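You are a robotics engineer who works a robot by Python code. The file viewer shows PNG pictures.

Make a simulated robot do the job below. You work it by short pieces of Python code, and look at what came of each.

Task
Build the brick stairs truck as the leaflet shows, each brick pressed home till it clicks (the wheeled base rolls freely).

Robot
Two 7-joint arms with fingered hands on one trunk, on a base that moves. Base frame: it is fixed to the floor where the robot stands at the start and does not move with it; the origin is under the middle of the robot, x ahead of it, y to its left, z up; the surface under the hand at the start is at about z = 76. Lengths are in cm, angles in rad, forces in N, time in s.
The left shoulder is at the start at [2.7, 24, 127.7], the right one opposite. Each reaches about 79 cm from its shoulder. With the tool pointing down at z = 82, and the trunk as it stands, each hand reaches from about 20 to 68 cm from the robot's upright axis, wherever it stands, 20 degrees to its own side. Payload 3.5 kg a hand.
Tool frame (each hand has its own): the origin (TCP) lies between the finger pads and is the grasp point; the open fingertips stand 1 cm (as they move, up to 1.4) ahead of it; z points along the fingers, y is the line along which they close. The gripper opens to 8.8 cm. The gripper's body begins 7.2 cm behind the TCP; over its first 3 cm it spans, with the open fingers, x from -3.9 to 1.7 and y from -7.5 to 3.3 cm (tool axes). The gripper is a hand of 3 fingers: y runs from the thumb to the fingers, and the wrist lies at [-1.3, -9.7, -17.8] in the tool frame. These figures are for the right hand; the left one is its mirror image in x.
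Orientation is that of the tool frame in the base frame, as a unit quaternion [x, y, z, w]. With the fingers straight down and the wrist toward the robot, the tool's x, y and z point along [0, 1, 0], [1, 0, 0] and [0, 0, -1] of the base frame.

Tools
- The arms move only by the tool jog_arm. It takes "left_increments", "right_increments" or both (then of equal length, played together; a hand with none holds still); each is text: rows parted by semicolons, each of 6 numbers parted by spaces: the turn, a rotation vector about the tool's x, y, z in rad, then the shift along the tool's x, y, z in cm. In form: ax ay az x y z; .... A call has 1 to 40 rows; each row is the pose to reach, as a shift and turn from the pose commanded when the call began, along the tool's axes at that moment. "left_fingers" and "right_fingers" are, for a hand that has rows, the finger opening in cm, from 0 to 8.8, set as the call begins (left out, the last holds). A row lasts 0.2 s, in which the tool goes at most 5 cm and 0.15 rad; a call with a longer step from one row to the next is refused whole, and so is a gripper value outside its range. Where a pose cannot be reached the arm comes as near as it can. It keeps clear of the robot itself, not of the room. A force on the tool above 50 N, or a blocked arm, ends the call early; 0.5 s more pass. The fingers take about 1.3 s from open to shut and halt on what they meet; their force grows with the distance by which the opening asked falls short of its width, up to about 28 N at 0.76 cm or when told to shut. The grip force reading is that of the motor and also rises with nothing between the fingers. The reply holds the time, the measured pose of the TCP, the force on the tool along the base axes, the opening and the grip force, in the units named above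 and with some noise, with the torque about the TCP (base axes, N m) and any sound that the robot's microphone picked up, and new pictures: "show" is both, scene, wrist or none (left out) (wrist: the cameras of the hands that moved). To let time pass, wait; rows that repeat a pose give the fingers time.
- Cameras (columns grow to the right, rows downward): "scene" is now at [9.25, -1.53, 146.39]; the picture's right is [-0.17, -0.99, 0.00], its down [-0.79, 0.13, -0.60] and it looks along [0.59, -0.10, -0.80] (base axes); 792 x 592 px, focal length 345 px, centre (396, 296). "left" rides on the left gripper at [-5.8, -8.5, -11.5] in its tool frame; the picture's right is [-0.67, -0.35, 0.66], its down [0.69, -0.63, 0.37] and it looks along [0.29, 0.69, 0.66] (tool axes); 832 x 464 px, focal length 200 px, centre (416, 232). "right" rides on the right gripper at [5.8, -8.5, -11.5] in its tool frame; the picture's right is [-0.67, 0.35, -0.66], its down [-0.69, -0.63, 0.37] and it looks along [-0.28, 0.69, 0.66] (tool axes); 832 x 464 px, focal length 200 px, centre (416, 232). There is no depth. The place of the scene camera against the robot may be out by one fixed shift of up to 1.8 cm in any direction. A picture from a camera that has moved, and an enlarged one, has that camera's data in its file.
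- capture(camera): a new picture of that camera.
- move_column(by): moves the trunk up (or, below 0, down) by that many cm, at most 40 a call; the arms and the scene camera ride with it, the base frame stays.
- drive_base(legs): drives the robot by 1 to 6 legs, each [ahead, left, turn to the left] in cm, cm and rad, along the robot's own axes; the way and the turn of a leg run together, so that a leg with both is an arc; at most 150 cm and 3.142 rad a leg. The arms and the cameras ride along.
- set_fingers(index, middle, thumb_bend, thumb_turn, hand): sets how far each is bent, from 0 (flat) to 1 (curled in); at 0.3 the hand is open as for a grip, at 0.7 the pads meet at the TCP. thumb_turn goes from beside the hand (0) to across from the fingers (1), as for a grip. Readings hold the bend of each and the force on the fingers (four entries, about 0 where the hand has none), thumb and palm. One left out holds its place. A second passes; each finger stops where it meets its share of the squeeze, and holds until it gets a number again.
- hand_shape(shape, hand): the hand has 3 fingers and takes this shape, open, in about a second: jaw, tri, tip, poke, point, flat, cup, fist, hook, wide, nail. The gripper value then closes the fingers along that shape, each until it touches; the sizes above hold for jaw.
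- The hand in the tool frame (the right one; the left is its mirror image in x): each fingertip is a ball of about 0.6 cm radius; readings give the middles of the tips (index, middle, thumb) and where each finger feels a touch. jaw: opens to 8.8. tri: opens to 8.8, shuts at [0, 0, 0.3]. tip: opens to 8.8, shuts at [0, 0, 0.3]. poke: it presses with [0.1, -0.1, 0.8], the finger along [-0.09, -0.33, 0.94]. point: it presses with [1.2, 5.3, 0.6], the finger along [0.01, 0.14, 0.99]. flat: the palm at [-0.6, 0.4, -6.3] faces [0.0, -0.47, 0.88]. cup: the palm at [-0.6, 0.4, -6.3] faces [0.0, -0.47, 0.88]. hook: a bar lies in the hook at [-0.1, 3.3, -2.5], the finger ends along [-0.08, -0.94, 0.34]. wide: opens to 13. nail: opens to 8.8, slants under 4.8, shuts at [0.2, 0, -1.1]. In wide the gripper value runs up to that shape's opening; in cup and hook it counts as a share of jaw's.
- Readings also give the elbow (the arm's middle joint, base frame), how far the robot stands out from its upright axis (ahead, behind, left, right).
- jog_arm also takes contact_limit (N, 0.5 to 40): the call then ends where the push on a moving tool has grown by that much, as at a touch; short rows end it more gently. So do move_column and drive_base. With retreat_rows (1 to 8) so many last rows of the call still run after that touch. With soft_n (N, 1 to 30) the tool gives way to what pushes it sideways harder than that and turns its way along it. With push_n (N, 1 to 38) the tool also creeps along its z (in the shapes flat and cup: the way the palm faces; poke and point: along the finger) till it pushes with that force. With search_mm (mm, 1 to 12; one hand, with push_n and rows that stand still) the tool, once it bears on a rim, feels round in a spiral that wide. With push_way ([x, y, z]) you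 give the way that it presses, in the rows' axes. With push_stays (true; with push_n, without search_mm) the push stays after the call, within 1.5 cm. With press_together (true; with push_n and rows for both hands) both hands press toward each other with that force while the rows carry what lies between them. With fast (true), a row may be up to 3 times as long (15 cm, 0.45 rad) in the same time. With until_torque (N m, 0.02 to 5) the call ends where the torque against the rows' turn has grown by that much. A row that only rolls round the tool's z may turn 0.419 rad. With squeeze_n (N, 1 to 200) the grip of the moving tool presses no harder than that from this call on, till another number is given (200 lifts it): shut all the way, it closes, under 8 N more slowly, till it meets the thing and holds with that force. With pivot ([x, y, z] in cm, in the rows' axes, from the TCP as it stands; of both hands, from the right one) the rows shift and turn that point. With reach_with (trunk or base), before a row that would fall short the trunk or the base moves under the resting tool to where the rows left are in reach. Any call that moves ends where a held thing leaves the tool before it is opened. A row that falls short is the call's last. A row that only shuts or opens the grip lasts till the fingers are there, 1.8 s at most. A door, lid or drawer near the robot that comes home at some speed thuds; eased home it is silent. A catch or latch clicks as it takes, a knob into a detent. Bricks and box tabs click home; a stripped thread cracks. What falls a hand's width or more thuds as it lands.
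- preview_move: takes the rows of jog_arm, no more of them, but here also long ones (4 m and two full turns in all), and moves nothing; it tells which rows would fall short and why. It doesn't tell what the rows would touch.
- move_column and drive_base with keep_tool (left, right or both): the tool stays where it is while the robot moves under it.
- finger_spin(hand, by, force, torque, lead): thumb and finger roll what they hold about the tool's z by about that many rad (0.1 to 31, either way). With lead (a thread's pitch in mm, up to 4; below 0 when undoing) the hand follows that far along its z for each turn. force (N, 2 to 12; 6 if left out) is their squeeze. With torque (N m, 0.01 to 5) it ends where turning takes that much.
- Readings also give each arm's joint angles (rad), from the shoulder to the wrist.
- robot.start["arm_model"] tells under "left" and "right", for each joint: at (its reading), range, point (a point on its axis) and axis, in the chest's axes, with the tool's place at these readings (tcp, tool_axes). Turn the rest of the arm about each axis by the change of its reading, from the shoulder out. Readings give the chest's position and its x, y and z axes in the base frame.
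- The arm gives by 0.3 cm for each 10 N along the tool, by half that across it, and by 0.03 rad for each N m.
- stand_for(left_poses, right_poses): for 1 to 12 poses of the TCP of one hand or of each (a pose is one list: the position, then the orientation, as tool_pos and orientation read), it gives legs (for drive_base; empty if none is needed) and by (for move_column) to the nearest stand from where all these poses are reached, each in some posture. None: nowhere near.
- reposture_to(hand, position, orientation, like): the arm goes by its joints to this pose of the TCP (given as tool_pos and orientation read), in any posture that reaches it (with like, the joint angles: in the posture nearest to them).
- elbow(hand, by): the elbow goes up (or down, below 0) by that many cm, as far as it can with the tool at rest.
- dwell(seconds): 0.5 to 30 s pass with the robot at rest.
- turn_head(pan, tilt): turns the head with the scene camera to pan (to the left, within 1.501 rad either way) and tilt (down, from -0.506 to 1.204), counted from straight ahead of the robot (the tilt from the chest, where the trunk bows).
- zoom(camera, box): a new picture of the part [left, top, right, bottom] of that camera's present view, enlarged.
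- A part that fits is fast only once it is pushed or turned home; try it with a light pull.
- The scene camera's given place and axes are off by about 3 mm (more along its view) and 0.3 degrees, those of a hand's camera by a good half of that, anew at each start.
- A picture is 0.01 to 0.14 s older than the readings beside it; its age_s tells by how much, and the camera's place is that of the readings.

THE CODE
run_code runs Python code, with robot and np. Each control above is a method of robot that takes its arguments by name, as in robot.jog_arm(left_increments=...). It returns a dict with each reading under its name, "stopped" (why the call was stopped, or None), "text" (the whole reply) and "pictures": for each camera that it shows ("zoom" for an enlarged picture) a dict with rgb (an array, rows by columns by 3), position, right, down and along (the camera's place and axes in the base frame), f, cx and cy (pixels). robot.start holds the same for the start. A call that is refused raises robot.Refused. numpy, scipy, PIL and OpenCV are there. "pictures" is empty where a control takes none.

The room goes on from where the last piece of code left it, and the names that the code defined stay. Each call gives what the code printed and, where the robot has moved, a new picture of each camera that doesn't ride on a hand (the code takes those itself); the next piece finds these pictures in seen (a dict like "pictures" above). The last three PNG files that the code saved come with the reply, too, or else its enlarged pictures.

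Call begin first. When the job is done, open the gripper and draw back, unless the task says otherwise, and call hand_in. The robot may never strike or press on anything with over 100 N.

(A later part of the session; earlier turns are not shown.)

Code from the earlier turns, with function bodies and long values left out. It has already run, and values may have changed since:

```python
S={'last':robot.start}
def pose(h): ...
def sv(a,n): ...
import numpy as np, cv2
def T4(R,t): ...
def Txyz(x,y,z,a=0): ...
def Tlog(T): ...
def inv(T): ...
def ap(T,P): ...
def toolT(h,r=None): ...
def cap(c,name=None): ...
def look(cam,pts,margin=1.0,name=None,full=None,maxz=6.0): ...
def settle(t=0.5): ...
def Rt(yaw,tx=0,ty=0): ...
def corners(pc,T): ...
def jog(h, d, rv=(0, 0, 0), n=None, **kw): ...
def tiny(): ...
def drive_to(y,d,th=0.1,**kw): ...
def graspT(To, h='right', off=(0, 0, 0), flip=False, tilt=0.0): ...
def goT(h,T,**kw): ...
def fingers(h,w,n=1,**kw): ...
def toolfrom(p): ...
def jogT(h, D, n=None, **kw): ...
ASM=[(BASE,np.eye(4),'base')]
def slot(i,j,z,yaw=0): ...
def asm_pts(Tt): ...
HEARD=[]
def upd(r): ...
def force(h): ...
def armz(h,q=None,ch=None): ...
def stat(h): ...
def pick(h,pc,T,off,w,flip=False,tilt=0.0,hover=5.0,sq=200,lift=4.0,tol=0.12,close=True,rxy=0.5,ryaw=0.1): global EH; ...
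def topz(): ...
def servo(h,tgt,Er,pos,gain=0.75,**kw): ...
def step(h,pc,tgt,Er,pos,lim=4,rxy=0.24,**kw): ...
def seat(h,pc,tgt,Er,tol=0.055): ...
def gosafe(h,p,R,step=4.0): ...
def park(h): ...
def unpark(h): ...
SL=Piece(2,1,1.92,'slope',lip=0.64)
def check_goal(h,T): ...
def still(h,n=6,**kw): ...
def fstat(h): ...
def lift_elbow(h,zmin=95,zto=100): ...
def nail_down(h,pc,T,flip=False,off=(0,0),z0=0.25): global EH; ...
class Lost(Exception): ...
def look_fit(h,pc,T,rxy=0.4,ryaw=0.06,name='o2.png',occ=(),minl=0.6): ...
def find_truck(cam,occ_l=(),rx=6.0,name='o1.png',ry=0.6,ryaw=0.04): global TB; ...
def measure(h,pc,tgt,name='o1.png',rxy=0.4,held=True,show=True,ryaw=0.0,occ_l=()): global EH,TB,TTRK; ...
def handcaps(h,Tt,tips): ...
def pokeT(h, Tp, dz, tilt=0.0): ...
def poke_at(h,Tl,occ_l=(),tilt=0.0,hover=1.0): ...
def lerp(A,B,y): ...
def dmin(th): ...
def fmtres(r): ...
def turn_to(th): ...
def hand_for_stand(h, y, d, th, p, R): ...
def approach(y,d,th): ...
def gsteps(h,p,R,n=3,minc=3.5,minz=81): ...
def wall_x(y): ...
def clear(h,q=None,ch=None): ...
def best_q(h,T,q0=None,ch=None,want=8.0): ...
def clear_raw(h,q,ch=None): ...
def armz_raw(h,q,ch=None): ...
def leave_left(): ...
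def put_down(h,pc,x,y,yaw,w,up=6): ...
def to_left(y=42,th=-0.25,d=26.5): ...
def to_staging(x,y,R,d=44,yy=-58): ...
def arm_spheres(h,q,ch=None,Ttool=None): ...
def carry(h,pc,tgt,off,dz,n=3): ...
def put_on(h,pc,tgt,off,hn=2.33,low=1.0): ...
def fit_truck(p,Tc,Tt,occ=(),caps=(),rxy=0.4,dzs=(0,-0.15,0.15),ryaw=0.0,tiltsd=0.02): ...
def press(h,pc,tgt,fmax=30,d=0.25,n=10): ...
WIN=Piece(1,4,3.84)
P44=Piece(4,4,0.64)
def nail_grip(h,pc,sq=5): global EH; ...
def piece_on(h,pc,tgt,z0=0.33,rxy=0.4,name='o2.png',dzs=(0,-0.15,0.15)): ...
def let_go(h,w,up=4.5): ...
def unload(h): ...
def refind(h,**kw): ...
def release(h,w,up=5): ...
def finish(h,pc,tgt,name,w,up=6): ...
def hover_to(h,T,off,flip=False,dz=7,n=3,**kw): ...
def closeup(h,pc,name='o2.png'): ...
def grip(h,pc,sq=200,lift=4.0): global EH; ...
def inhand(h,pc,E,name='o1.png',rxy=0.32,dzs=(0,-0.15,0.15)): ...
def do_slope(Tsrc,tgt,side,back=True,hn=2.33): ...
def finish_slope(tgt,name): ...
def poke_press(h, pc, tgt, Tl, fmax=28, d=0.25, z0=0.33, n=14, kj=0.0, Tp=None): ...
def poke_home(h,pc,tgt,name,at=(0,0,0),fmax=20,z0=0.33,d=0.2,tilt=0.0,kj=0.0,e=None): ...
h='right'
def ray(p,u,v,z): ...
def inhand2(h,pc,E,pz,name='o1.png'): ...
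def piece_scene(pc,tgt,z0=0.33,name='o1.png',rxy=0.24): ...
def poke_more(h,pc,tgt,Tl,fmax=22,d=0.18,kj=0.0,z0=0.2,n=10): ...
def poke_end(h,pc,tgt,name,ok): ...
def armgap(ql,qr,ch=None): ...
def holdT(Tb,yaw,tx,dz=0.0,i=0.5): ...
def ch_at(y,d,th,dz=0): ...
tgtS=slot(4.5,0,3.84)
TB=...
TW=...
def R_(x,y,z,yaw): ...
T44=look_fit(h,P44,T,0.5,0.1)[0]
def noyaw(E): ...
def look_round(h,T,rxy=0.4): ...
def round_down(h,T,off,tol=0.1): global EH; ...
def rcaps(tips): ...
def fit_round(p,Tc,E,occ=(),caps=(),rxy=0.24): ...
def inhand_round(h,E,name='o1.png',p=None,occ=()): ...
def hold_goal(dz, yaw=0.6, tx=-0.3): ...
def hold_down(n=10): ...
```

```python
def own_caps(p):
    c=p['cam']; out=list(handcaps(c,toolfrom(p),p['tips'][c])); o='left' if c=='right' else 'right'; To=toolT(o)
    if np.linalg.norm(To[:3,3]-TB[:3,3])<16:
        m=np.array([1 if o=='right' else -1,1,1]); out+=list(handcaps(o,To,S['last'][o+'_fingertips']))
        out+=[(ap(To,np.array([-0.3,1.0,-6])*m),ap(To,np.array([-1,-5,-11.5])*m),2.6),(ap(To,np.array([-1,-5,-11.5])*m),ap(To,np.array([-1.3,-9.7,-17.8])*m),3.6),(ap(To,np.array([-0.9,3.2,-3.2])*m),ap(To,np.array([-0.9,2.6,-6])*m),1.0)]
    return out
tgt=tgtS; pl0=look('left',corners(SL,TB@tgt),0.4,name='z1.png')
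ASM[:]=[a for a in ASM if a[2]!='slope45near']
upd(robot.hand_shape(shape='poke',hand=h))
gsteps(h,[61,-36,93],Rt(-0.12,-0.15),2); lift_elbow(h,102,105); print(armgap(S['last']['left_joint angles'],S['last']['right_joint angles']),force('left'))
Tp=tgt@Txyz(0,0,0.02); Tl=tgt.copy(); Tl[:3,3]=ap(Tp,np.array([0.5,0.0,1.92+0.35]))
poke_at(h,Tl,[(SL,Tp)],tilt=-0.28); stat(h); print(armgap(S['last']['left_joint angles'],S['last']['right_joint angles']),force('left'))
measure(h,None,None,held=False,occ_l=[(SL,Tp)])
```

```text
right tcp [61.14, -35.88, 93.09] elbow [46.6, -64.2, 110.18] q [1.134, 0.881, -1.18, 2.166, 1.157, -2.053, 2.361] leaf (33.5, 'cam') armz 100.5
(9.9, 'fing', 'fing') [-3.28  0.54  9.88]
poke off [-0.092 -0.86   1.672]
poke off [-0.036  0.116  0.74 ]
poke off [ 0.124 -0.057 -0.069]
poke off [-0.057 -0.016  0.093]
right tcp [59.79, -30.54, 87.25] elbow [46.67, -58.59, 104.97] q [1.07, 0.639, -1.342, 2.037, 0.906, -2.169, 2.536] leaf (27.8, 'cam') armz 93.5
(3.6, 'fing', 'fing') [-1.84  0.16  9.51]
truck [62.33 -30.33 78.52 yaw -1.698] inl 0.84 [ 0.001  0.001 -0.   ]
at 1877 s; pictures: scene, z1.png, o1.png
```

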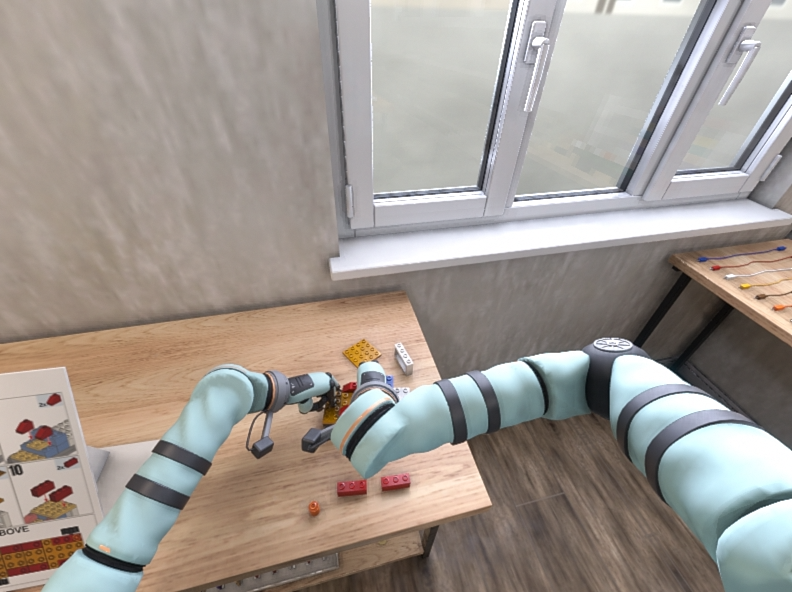

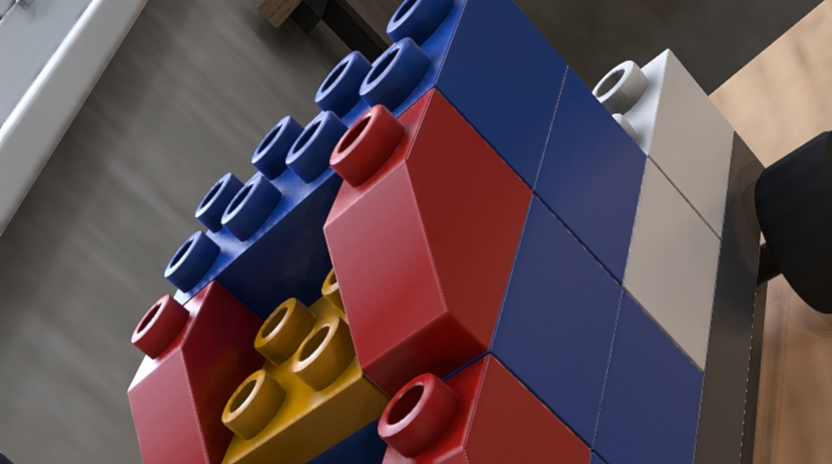

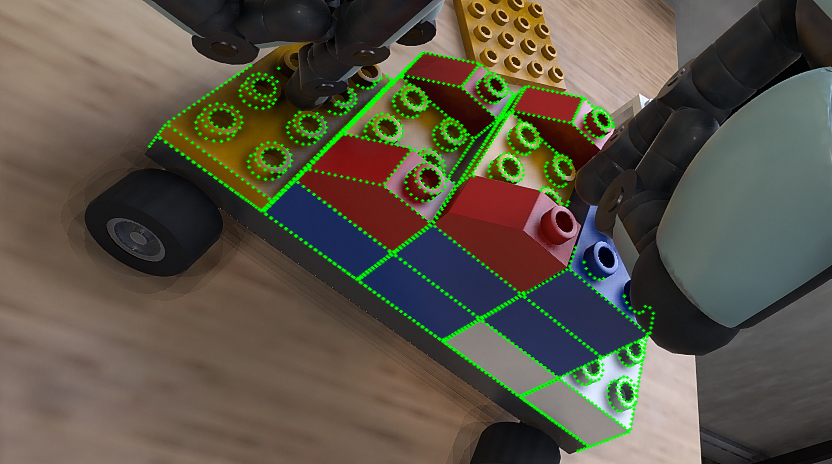

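```python
def press2(h,fmax=22,d=0.2,n=12,first=1.6,kj=0.0,show=None):
    # press straight down, easing off side forces; the left hand holds the truck
    n0=len(HEARD)
    if first: jog(h,[0,0,-first],n=4,contact_limit=2.0)
    for k in range(n):
        F=force(h); r=S['last']; print('F',F,'L',r['left_mean force'],'tcp',r[h+'_tool_pos'],'touch',r.get(h+'_touch'))
        if show: show(k)
        if any('click' in s for _,s in HEARD[n0:]): print('CLICKED'); return True
        if F[2]>fmax or np.hypot(F[0],F[1])>7: break
        want=-kj*F[2]*TB[:2,1]; lat=np.clip(0.03*(F[:2]-want),-0.08,0.08)*(F[2]>1.5); jog(h,[lat[0],lat[1],-d])
    return False
ok=press2(h,fmax=21,d=0.2); pl1=look('left',corners(SL,TB@tgt),0.4,name='z1.png'); look(h,corners(SL,TB@tgt),0.6,name='z2.png')
```

```text
F [0.29 0.25 0.86] L [-1.39, 0.07, 9.64] tcp [59.68, -30.37, 86.14] touch [[0.15, -0.01, 0.77], None, None]
F [-0.29  0.44  2.62] L [-1.72, -0.52, 9.65] tcp [59.65, -30.52, 86.03] touch [[-0.09, 0.21, 0.8], None, None]
F [ 0.49 -0.15  7.62] L [-1.59, 0.1, 8.84] tcp [59.62, -30.48, 86.01] touch [[-0.1, 0.29, 0.85], None, None]
F [ 0.47 -0.26 10.48] L [-0.77, 0.71, 10.09] tcp [59.6, -30.48, 86.0] touch [[-0.18, 0.32, 0.78], None, None]
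F [-0.64 -0.78 17.47] L [-0.11, 0.65, 10.21] tcp [59.64, -30.48, 85.98] touch [[-0.09, 0.38, 0.8], None, None]
F [ 1.22 -0.25 19.56] L [-0.55, 0.16, 10.95] tcp [59.42, -30.54, 85.92] touch [[-0.12, 0.35, 0.78], None, None]
F [-2.56  1.95 16.04] L [-1.45, -1.94, 9.93] tcp [59.58, -30.35, 85.6] touch [[0.0, 0.55, 0.81], None, None]
F [-3.2   2.96 18.48] L [0.2, -2.41, 9.93] tcp [59.55, -30.23, 85.57] touch [[-0.01, 0.55, 0.73], None, None]
F [-3.84  2.63 23.34] L [1.49, -3.32, 10.01] tcp [59.53, -30.21, 85.56] touch [[0.03, 0.55, 0.81], None, None]
at 1889 s; pictures: scene, z1.png, z2.png
```

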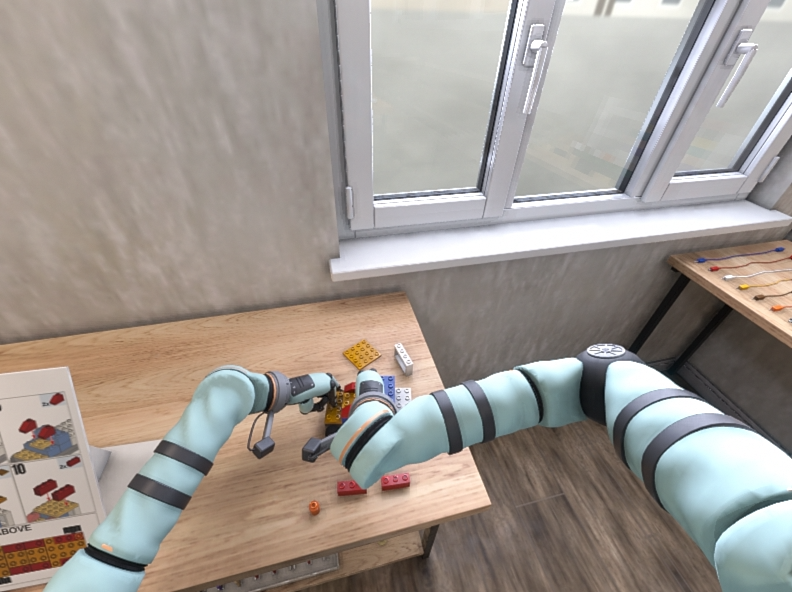

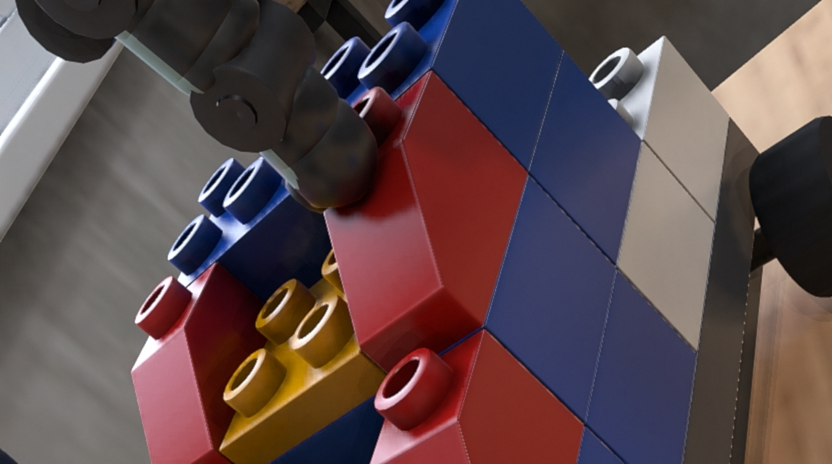

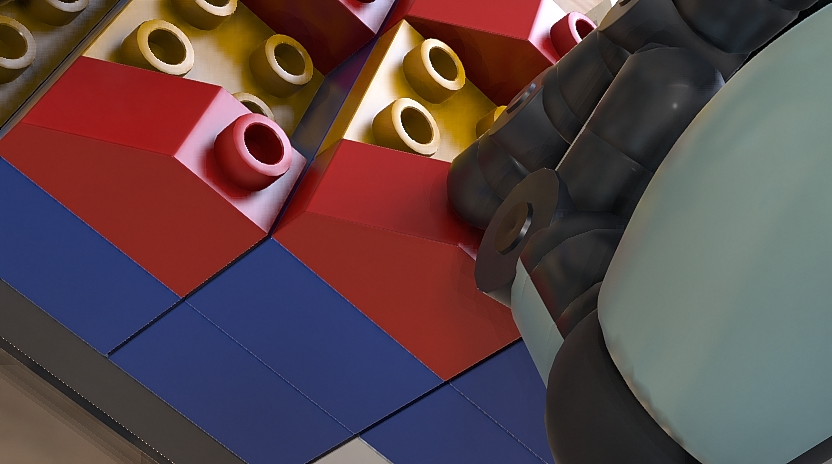

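```python
unload(h); jog(h,[0,0,0.6],n=2); jog(h,[0,0,4.5]); settle()
ASM.append((SL,tgtS,'slope45near'))
upd(robot.hand_shape(shape='tip',hand=h)); fingers(h,2.4,squeeze_n=10)
G=lambda dz: graspT(tgtS,h,(0.3,0,2.0+dz))
goT(h,TB@G(3.0)); settle()
for dz in (1.2,0.0,0.0,0.0):
    measure(h,None,None,held=False); D=TTRK@G(dz); print(D[:3,3])
    if dz==0 and np.abs(D[:3,3]).max()<0.1: break
    r=jogT(h,D,contact_limit=2); settle()
    if r['stopped']: print(r['stopped'])
fstat(h); print(armgap(S['last']['left_joint angles'],S['last']['right_joint angles']),S['last']['left_mean force'])
```

```text
Traceback (most recent call last):
  File "code205", line 7, in <module>
    measure(h,None,None,held=False); D=TTRK@G(dz); print(D[:3,3])
    ~~~~~~~^^^^^^^^^^^^^^^^^^^^^^^^
  File "code74", line 23, in measure
    full=cap(h); pt=look(h,asm_pts(TB),0.3,full=full); Tt=toolfrom(pt); caps=own_caps(pt); occ=[(q,TB@t) for q,t in occ_l]; ih={'inl':1}; E2=EH
                           ~~~~~~~^^^^
  File "code47", line 7, in asm_pts
    def asm_pts(Tt): return np.concatenate([corners(pc,Tt@T) for pc,T,_ in ASM])
                                            ~~~~~~~^^^^^^^^^
  File "code26", line 2, in corners
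    def corners(pc,T): return ap(T,np.r_[pc.V,pc.V+[0,0,G['hs']]])
                                                        ~^^^^^^
TypeError: 'function' object is not subscriptable
at 1901 s; pictures: scene
```

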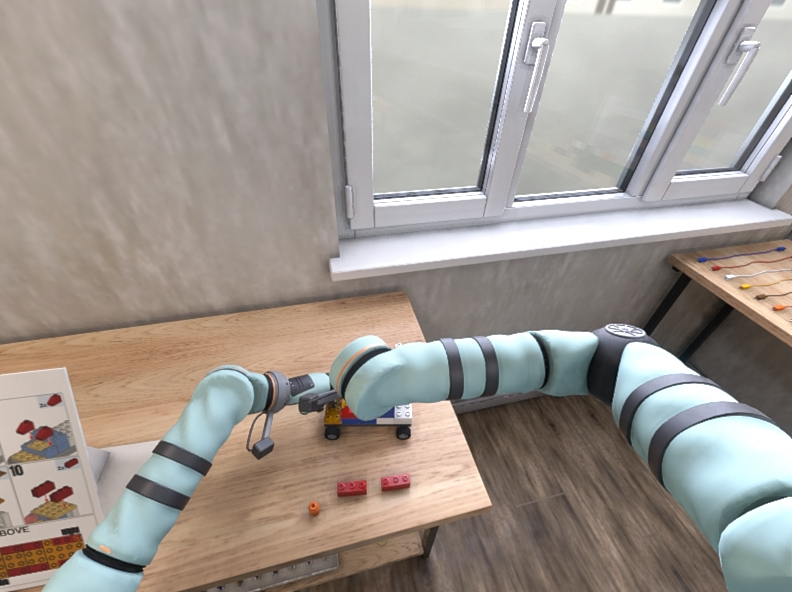

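```python
import dis,types,gc
Gs=G
cands=[o for o in gc.get_objects() if isinstance(o,dict) and 'hs' in o and len(o)<20]; print(cands)
def keys_used(code,name,out):
    ins=list(dis.get_instructions(code))
    for a,b in zip(ins,ins[1:]):
        if a.opname in('LOAD_GLOBAL','LOAD_NAME') and a.argval=='G': out.append((name,b.argval))
    for c in code.co_consts:
        if isinstance(c,types.CodeType): keys_used(c,name,out)
out=[]
for n,f in list(globals().items()):
    if isinstance(f,types.FunctionType) and f.__globals__ is globals(): keys_used(f.__code__,n,out)
    elif isinstance(f,type):
        for m,g in vars(f).items():
            if isinstance(g,types.FunctionType) and g.__globals__ is globals(): keys_used(g.__code__,n+'.'+m,out)
print(out); tiny()
```

```text
[]
[('Piece.__init__', 'p'), ('Piece.__init__', 'gap'), ('Piece.__init__', 'gap'), ('Piece.__init__', 'ro'), ('Piece.__init__', 'hs'), ('Piece.__init__', 'hs'), ('Piece.__init__', 'ro'), ('Piece.__init__', 'hs'), ('Piece.__init__', 'ri'), ('Piece.__init__', 'ro'), ('geofit', 'ro'), ('geofit', 'hs'), ('geofit', 'ri'), ('geofit', 'hs'), ('geofit', 'ro'), ('geofit', 'gap'), ('corners', 'hs')]
at 1901 s; pictures: none.png
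```

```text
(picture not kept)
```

```python
G={'p':1.6,'gap':0.025,'ro':0.46,'hs':0.41,'ri':0.28}
def tool_to(h,Tl,dzs=(1.2,0,0,0),tol=0.1,lim=2,occ_l=()):
    # servo the tool to the pose Tl (truck frame), coming straight down
    for dz in dzs:
        measure(h,None,None,held=False,occ_l=occ_l,show=False); D=TTRK@Txyz(0,0,dz)@Tl; print(D[:3,3])
        if dz==dzs[-1] and np.abs(D[:3,3]).max()<tol: break
        r=jogT(h,D,contact_limit=lim); settle()
        if r['stopped']: print(r['stopped'])
tool_to(h,graspT(tgtS,h,(0.3,0,2.0)))
fstat(h); print(armgap(S['last']['left_joint angles'],S['last']['right_joint angles']),S['last']['left_mean force'])
```

```text
[-0.129  0.218  1.931]
[-0.046 -0.006  1.223]
[0.032 0.115 0.097]
stopped in row 1 (right hand): the force on the tool changed by as much as was asked; the commanded pose now lies on the row's line, as far along as the tool got
[0.018 0.05  0.094]
[59.76, -30.54, 85.12] w 2.48 F [-0.04, 0.12, 0.32] ff [1.3, 0.0, 0.0, 0.1, 0.0, 0.1] tips [[0.09, 1.77, 0.27], [-0.85, -0.25, -3.96], [0.01, -1.91, 0.31]] touch [[-0.17, 1.99, 0.88], None, None]
(2.7, 'fing', 'fing') [-0.5, 0.17, 9.54]
at 1906 s; pictures: scene, o1.png
```

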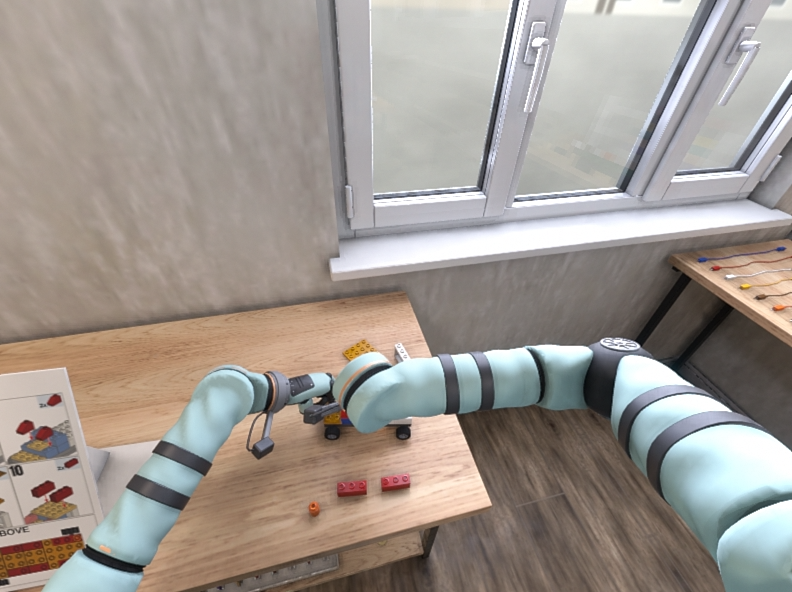

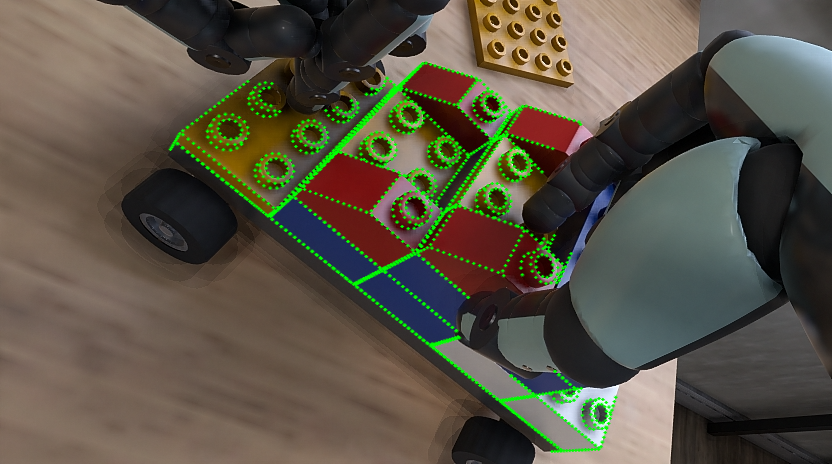

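```python
still(h,8,w=0,squeeze_n=9); fstat(h); ims=[look('left',corners(SL,TB@tgtS),0.8)['rgb']]
for k in range(3):
    jog(h,[0,0,0.15]); r=fstat(h); print('L',r['left_mean force'])
ims.append(look('left',corners(SL,TB@tgtS),0.8)['rgb']); sv(np.vstack(ims),'z1.png')
measure(h,None,None,held=False,name='o1.png')
```

```text
[59.77, -30.54, 85.14] w 0.94 F [0.75, -0.03, 0.09] ff [9.8, 0.1, 0.0, 0.0, 8.5, 0.0] tips [[0.0, 1.1, 0.41], [-0.75, -0.36, -4.76], [-0.06, -1.21, 0.25]] touch [[0.03, 0.74, 0.37], None, [-0.02, -0.81, 0.28]]
[59.78, -30.53, 85.18] w 0.95 F [-0.03, 0.19, -1.82] ff [9.1, 0.0, 0.0, 0.0, 8.3, 0.1] tips [[0.0, 1.1, 0.41], [-0.75, -0.36, -4.76], [-0.06, -1.21, 0.25]] touch [[0.02, 0.76, 0.38], None, [0.01, -0.81, 0.27]]
L [-0.79, 0.01, 9.42]
[59.83, -30.47, 85.02] w 0.94 F [-0.17, 0.29, -2.58] ff [8.7, 0.1, 0.0, 0.0, 8.6, 0.0] tips [[0.0, 1.1, 0.41], [-0.75, -0.36, -4.76], [-0.06, -1.21, 0.25]] touch [[-0.01, 0.81, 0.41], None, [-0.04, -0.81, 0.26]]
L [-1.48, -0.16, 9.75]
[59.77, -30.35, 85.34] w 0.94 F [0.41, 0.89, -3.53] ff [9.0, 0.0, 0.1, 0.0, 8.2, 0.0] tips [[0.0, 1.1, 0.41], [-0.75, -0.36, -4.76], [-0.06, -1.21, 0.25]] touch [[-0.04, 0.84, 0.36], None, [0.01, -0.82, 0.27]]
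L [-2.03, -1.13, 10.03]
truck [62.13 -30.62 78.71 yaw -1.700] inl 0.81 [ 0.001 -0.027  0.   ]
at 1913 s; pictures: scene, z1.png, o1.png
```

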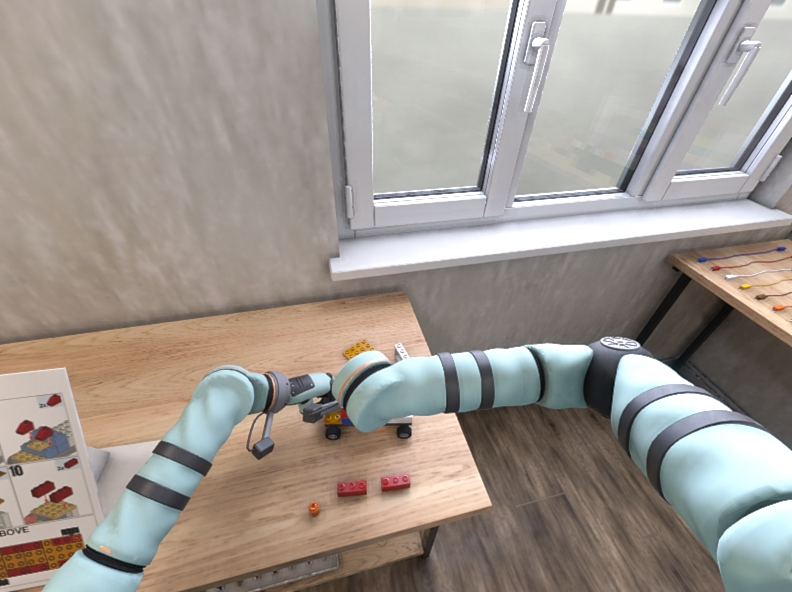

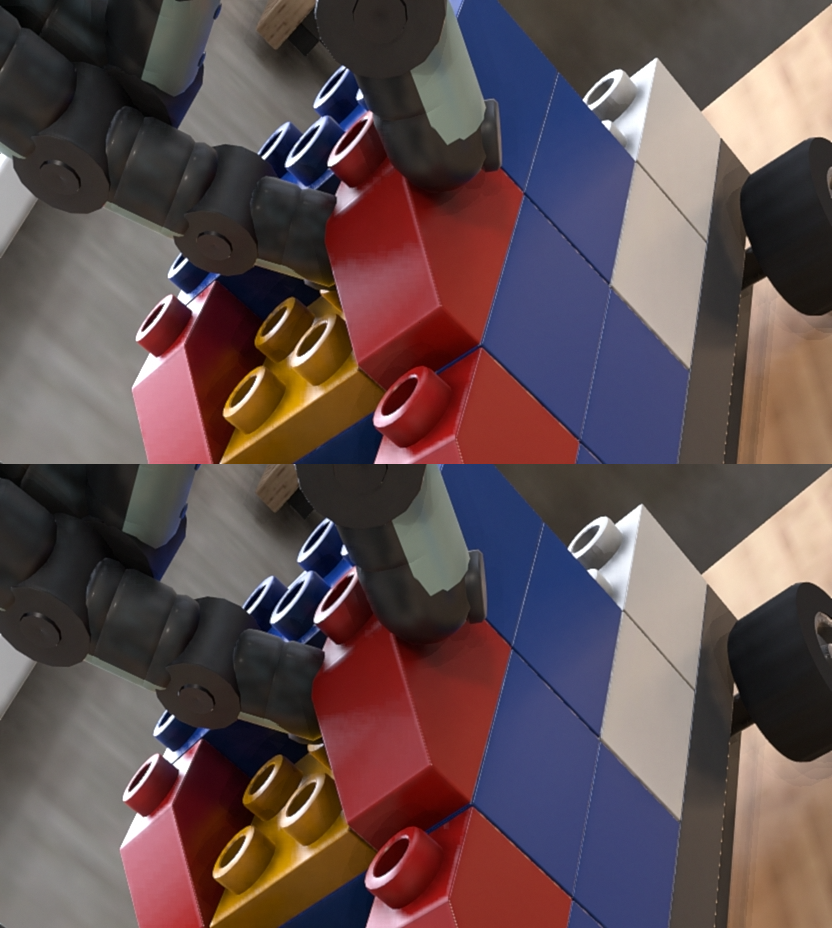

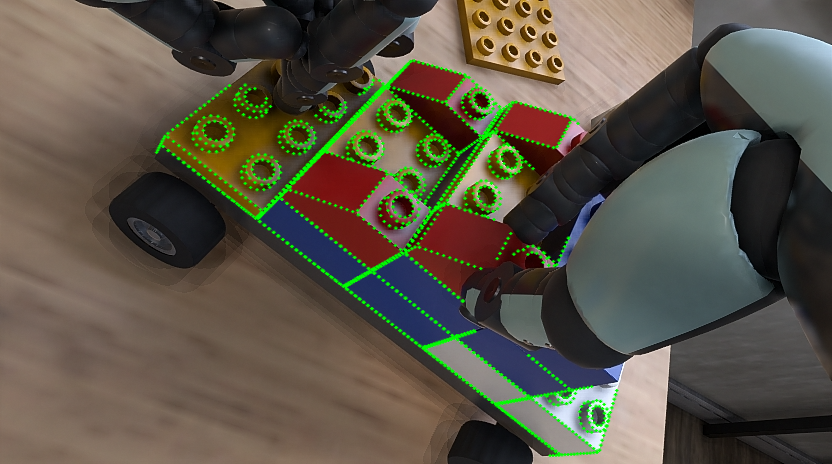

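```python
for k in range(5):
    jog(h,[0,0,-0.13]); F=force(h); print(F)
    if F[2]>-0.6: break
fingers(h,2.3); settle(); jog(h,[0,0,1.5],contact_limit=3); jog(h,[0,0,5]); settle(); measure(h,None,None,held=False,name=None)
def gap(): 
    r=S['last']; print('arms',armgap(r['left_joint angles'],r['right_joint angles']),'L',r.get('left_mean force'),r['left_tool_pos'],clear('left'))
fingers(h,8.3,squeeze_n=200)
gsteps(h,[66,-38,92],Rt(0.1),2); hover_to(h,TW,(0,0,3.2),dz=8,n=2); settle(); gap()
TW=pick(h,WIN,TW,(0.0,-0.1,3.1),8.3,hover=4.0,close=False,rxy=0.8,tol=0.1); gap()
```

```text
[ 0.76 -0.05 -2.65]
[ 0.2  -0.64  0.51]
truck [62.29 -30.47 78.62 yaw -1.702] inl 0.80 [ 0.001  0.    -0.   ]
right tcp [66.13, -37.99, 92.27] elbow [44.77, -66.42, 109.96] q [1.056, 0.941, -1.002, 1.944, 1.171, -1.621, 1.695] leaf (27.7, 'wall-fing') armz 100.8
right tcp [73.79, -39.13, 87.33] elbow [45.5, -64.1, 108.38] q [1.047, 0.841, -1.005, 1.529, 1.114, -1.199, 1.126] leaf (20.2, 'wall-fing') armz 95.9
arms (11.7, 'fing', 'cam') L [-0.97, 0.13, 9.43] [63.0, -23.62, 80.37] (7.3, 'fore')
right tcp [73.75, -39.03, 82.97] elbow [45.13, -63.39, 106.19] q [0.997, 0.794, -1.04, 1.454, 1.018, -1.084, 1.105] leaf (20.3, 'wall-fing') armz 91.6
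right [74.01 -39.11 75.90 yaw -1.292] inl 0.89 in tool [-0.223  0.12   7.103]
right [73.91 -39.16 75.87 yaw -1.292] inl 0.91 in tool [0.052 0.116 5.148]
right [73.88 -39.06 75.88 yaw -1.293] inl 0.90 in tool [-0.151 -0.014  3.119]
right [73.78 -39.21 75.91 yaw -1.297] inl 0.93 in tool [-0.037  0.022  3.108]
right tcp [73.82, -39.2, 79.05] elbow [44.4, -62.71, 104.06] q [0.949, 0.737, -1.056, 1.363, 0.922, -0.995, 1.075] leaf (20.3, 'wall-fing') armz 87.5
F [-0.17, 0.05, 0.05]
arms (6.8, 'fing', 'cam') L [-0.89, 0.0, 9.94] [63.0, -23.62, 80.37] (7.3, 'fore')
at 1931 s; pictures: scene, o2.png
```

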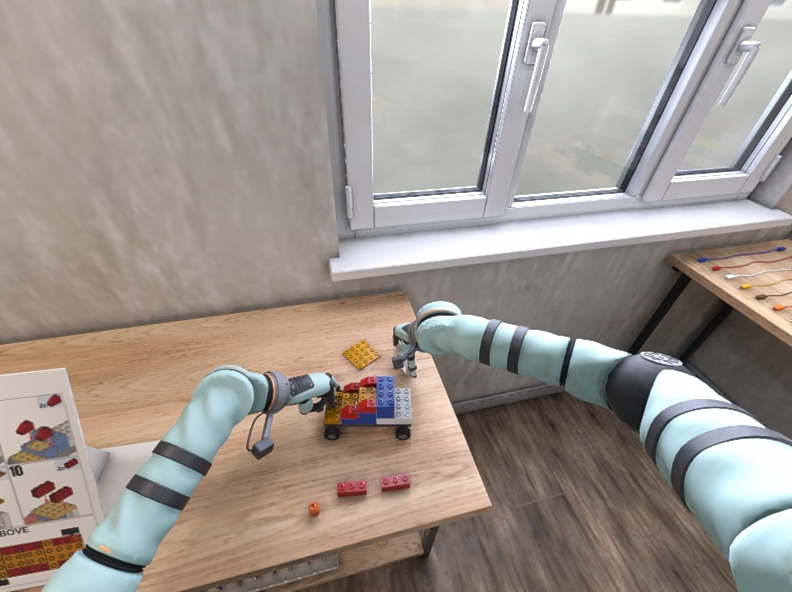

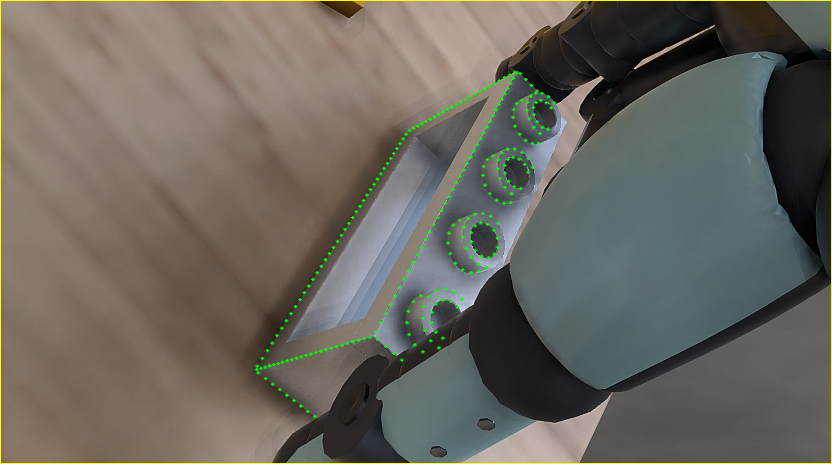

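```python
grip(h,WIN,sq=14,lift=4); tgt=slot(9,1.5,1.92)
Er=carry(h,WIN,tgt,(0.2,0),4.6); gap()
Er,F=step(h,WIN,tgt,Er,(0.15,0,2.5),lim=2.5)
Er,F=step(h,WIN,tgt,Er,(0.0,0,1.0),lim=2.5); fstat(h); closeup(h,WIN)
```

```text
grip 7.11 [9.7, 0.0, 0.0, 0.1, 9.7, 0.1] [[-0.08, 3.51, 0.49], [-0.67, -0.32, -4.66], [-0.01, -3.63, 0.24]] [-0.2, 0.07, 0.2]
[10.8, 0.0, 0.0, 0.0, 10.7, 0.0]
in hand [-0.014  0.019 -0.004] [0.062 0.039 2.979] inl 0.89
right tcp [61.05, -37.77, 90.91] elbow [45.22, -65.47, 108.89] q [1.058, 0.897, -1.079, 2.082, 1.265, -1.974, 2.19] leaf (32.8, 'wall-fing') armz 99.6
err [ 0.132 -0.096  6.859 -0.008  0.004  0.005] inl 0.87/0.79 truck [62.24 -30.42 78.57 yaw -1.703] hand [0.073 0.043 2.976]
arms (10.9, 'fing', 'fing') L [-0.54, -0.11, 9.5] [63.09, -23.71, 80.5] (7.3, 'fore')
F [0.02 0.11 0.2 ] err [ 0.203  0.028  2.523  0.004  0.001 -0.005] inl 0.88/0.75 truck [62.23 -30.58 78.45 yaw -1.704] hand [0.074 0.045 2.967]
F [-0.04 -0.31 -0.13] err [-0.08   0.095  1.074  0.003  0.002 -0.005] inl 0.87/0.77 truck [62.20 -30.42 78.43 yaw -1.701] hand [0.075 0.046 2.975]
[61.38, -37.5, 84.95] w 6.85 F [-0.44, 0.03, -0.62] ff [10.7, 0.0, 0.1, 0.0, 10.7, 0.0] tips [[-0.01, 3.49, 0.5], [-0.61, -0.13, -4.85], [0.05, -3.6, 0.28]] touch [[0.03, 3.09, 0.42], None, [0.09, -3.22, 0.28]]
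at 1944 s; pictures: scene, o1.png, o2.png
```

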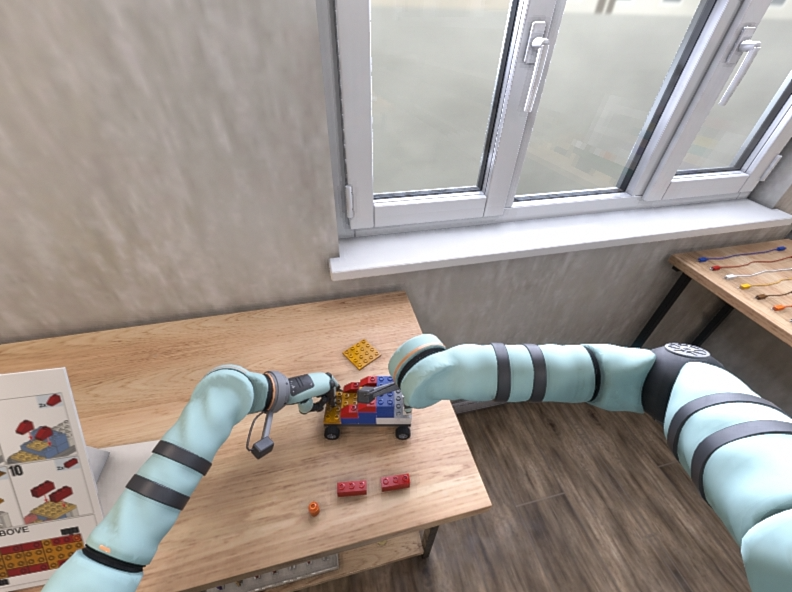

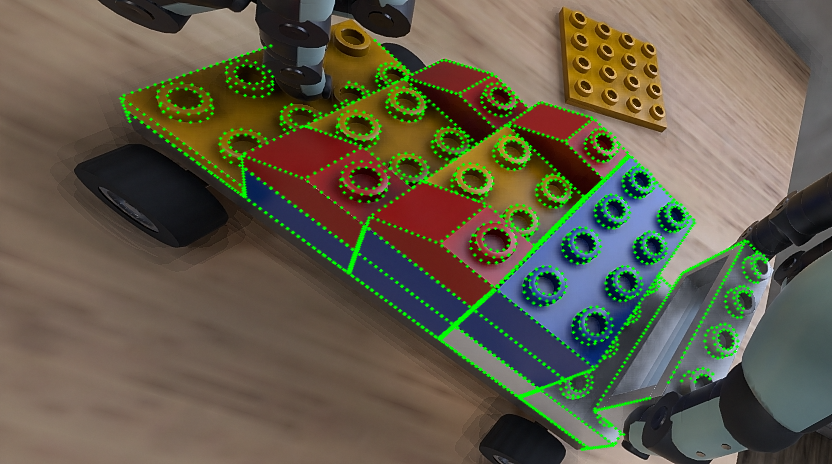

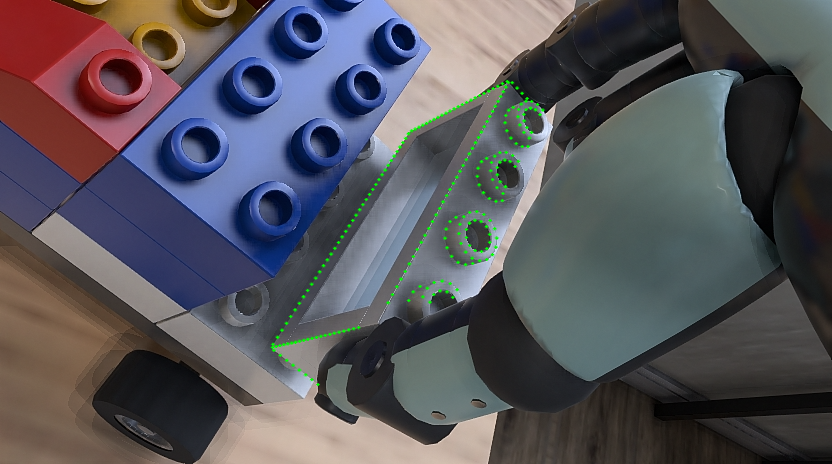

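```python
still(h,4,w=0,squeeze_n=22); settle(); Er=measure(h,WIN,tgt,rxy=0.24)
Er,F=seat(h,WIN,tgt,Er); fstat(h); closeup(h,WIN); gap()
```

```text
err [ 0.042  0.073  1.075  0.007 -0.007 -0.   ] inl 0.91/0.77 truck [62.24 -30.43 78.45 yaw -1.701] hand [-0.033  0.067  2.943]
F [-0.41  0.25 -0.08] err [ 0.063 -0.133  0.579 -0.002 -0.007  0.   ] inl 0.91/0.76 truck [62.16 -30.47 78.59 yaw -1.703] hand [-0.032  0.07   2.94 ]
F [0.3  0.05 0.26] err [ 0.001  0.042  0.596 -0.002  0.001  0.001] inl 0.90/0.76 truck [62.24 -30.33 78.45 yaw -1.702] hand [-0.031  0.071  2.941]
F [-0.29 -0.16  2.86] err [ 0.018 -0.     0.322  0.003 -0.003  0.   ] inl 0.89/0.76 truck [62.18 -30.47 78.43 yaw -1.704] hand [-0.05   0.082  2.918]
[61.26, -37.44, 84.41] w 6.53 F [-0.03, -0.12, 2.9] ff [19.4, 0.0, 0.0, 0.0, 19.4, 0.1] tips [[0.02, 3.39, 0.43], [-0.61, -0.13, -4.85], [-0.02, -3.54, 0.34]] touch [[-0.01, 3.3, 0.41], None, [-0.02, -3.2, 0.32]]
arms (8.9, 'fing', 'fing') L [0.1, -0.21, 9.53] [63.09, -23.7, 80.5] (7.3, 'fore')
at 1950 s; pictures: scene, o1.png, o2.png
```

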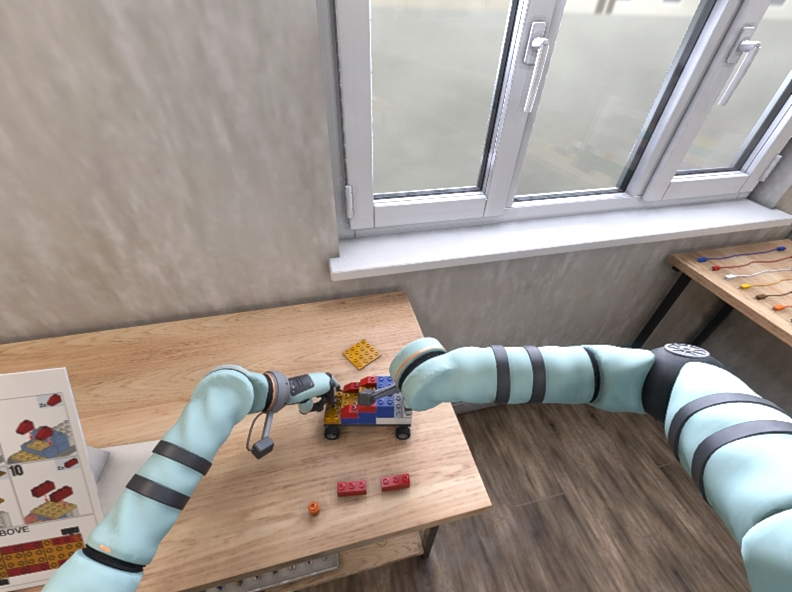

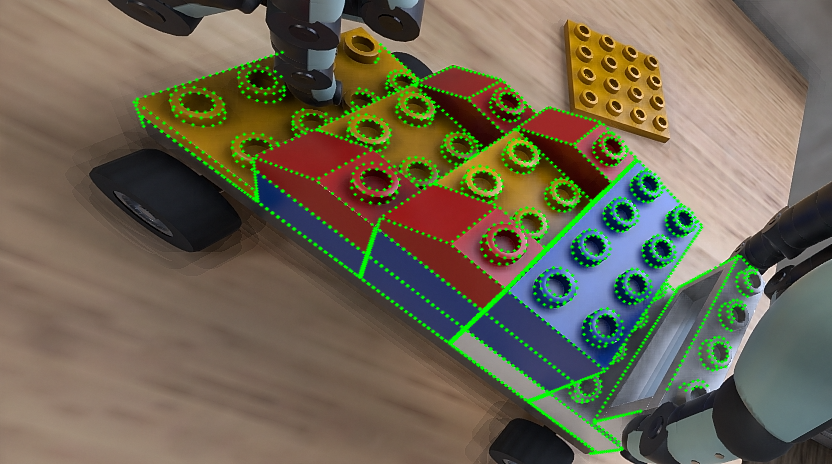

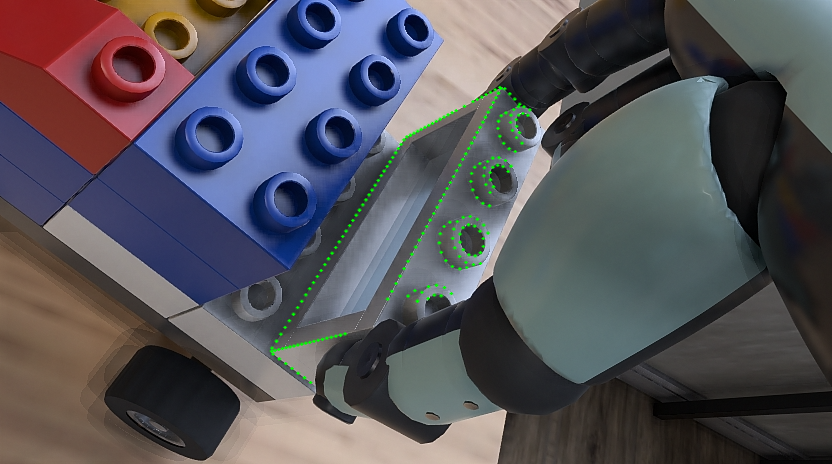

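```python
def press3(h,pc,tgt,fmax=20,d=0.2,n=10,hz=2.5):
    n0=len(HEARD); lat=np.zeros(3)
    for k in range(n):
        jog(h,lat+[0,0,-d]); r=settle(1.3); F=np.array(r[h+'_mean force']); print('F',F,'L',r['left_mean force'],end=' ')
        if any('click' in s for _,s in HEARD[n0:]): print('CLICKED'); return True,None
        Er=measure(h,pc,tgt,rxy=0.24); e=Tlog(Er)
        if np.abs(S['tilt']).max()>0.02: print('TRUCK TILT',S['tilt']); break
        if F[2]>fmax or np.abs(e[3:5]).max()>0.13 or np.hypot(F[0],F[1])>6: break
        v=np.clip(np.array([-e[4],e[3]])*hz*0.6,-0.08,0.08); lat=TB[:3,0]*v[0]+TB[:3,1]*v[1]+np.r_[np.clip(0.02*F[:2],-0.05,0.05),0]
    return False,Er
ok,Er=press3(h,WIN,tgt,fmax=19); fstat(h)
```

```text
F [ 0.38 -0.24  4.81] L [0.18, 0.25, 9.41] err [ 0.024 -0.003  0.319  0.004 -0.007 -0.   ] inl 0.94/0.78 truck [62.19 -30.46 78.43 yaw -1.703] hand [-0.062  0.092  2.904]
F [ 0.41 -0.22  8.42] L [0.79, 0.04, 9.55] err [ 0.02   0.001  0.279  0.004 -0.026 -0.001] inl 0.92/0.76 truck [62.27 -30.38 78.46 yaw -1.705] hand [-0.101  0.083  2.854]
F [ 0.31  0.07 11.12] L [0.61, -0.2, 8.89] err [ 0.023 -0.002  0.259  0.004 -0.014 -0.002] inl 0.91/0.76 truck [62.30 -30.57 78.48 yaw -1.702] hand [-0.061  0.078  2.827]
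   >> 1956.3 heard: click
F [0.4  0.82 9.76] L [0.56, -0.86, 9.26] CLICKED
[61.3, -37.57, 84.0] w 6.29 F [0.18, 1.27, 9.62] ff [18.9, 0.1, 0.0, 0.0, 18.9, 0.1] tips [[0.02, 3.39, 0.43], [-0.61, -0.13, -4.85], [-0.02, -3.49, 0.22]] touch [[-0.03, 3.2, 0.37], None, [-0.08, -3.1, 0.24]]
at 1958 s; pictures: scene, o1.png
```

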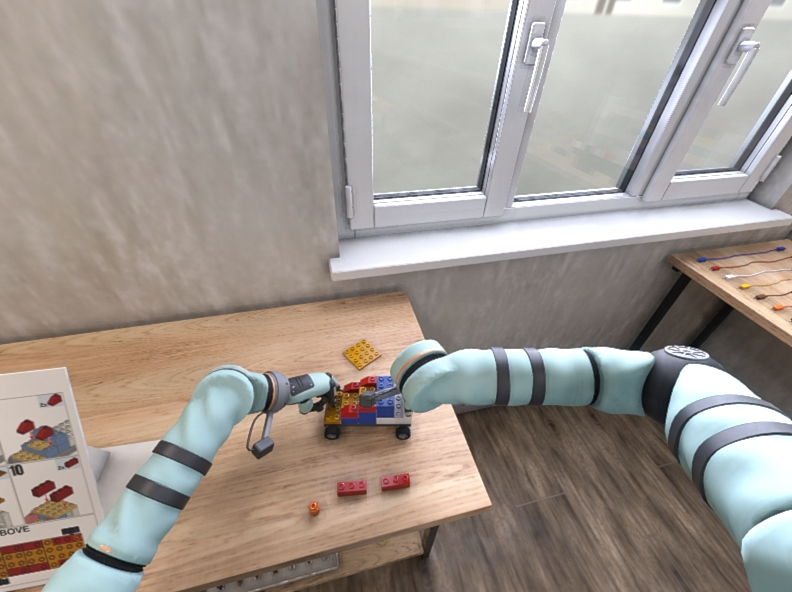

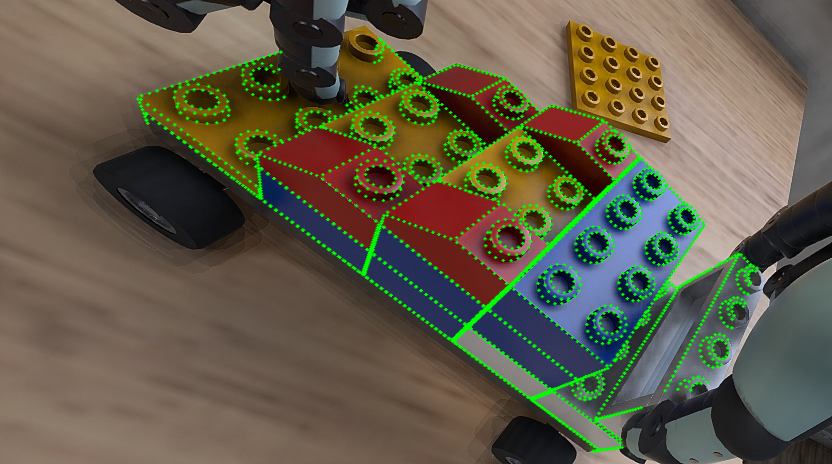

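```python
finish(h,WIN,tgt,'window',8.2,up=7)
upd(robot.hand_shape(shape='nail',hand=h)); fingers(h,2.1,squeeze_n=5)
gsteps(h,[72,-35,92],Rt(0.35),2); hover_to(h,T44,(0.15,0,0.5),dz=7,n=2); settle(); gap()
T44=pick(h,P44,T44,(0.15,0,0.95),2.1,hover=4.0,close=False,rxy=0.7,tol=0.1); gap()
look('scene',np.r_[asm_pts(TB),[pose(h)[0],pose('left')[0]+[0,3,8],pose(h)[0]+[-10,0,14]]],1,name='z1.png')
```

```text
released 7.93 [-0.13, -0.24, -0.04] [0.0, 0.0, 0.0, 0.1, 0.0, 0.1]
truck [62.27 -30.47 78.59 yaw -1.703] inl 0.76 [ 0.002 -0.003  0.   ]
right tcp [72.0, -34.96, 91.89] elbow [46.98, -62.92, 109.67] q [1.126, 0.831, -0.991, 1.634, 1.206, -1.325, 1.176] leaf (21.8, 'wall-fing') armz 100.7
right tcp [77.71, -30.25, 83.65] elbow [48.1, -54.91, 106.21] q [1.15, 0.527, -1.026, 1.042, 1.25, -0.941, 0.513] leaf (15.8, 'wall-fing') armz 92.3
arms (6.0, 'fing', 'cam') L [-0.68, 0.27, 9.72] [63.11, -23.66, 80.5] (7.2, 'fore')
right tcp [78.07, -30.47, 80.75] elbow [48.07, -53.4, 105.41] q [1.131, 0.469, -1.026, 0.923, 1.253, -0.867, 0.415] leaf (15.5, 'wall-fing') armz 89.4
right [77.82 -30.24 75.93 yaw -0.979] inl 0.84 in tool [ 0.241 -0.039  4.845]
right [77.94 -30.10 75.90 yaw -0.977] inl 0.91 in tool [0.082 0.018 3.22 ]
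right [77.96 -30.23 75.88 yaw -0.979] inl 0.93 in tool [ 0.081 -0.016  1.053]
right [77.88 -30.35 75.87 yaw -0.980] inl 0.92 in tool [ 0.191 -0.057  0.961]
right tcp [78.06, -30.27, 76.91] elbow [47.47, -51.21, 103.77] q [1.107, 0.387, -1.031, 0.773, 1.232, -0.764, 0.304] leaf (15.5, 'wall-fing') armz 85.6
F [-0.13, 0.19, -0.17]
arms (2.0, 'fing', 'cam') L [-0.54, -0.21, 9.53] [63.1, -23.66, 80.5] (7.2, 'fore')
at 1980 s; pictures: scene, o1.png, o2.png, z1.png
```

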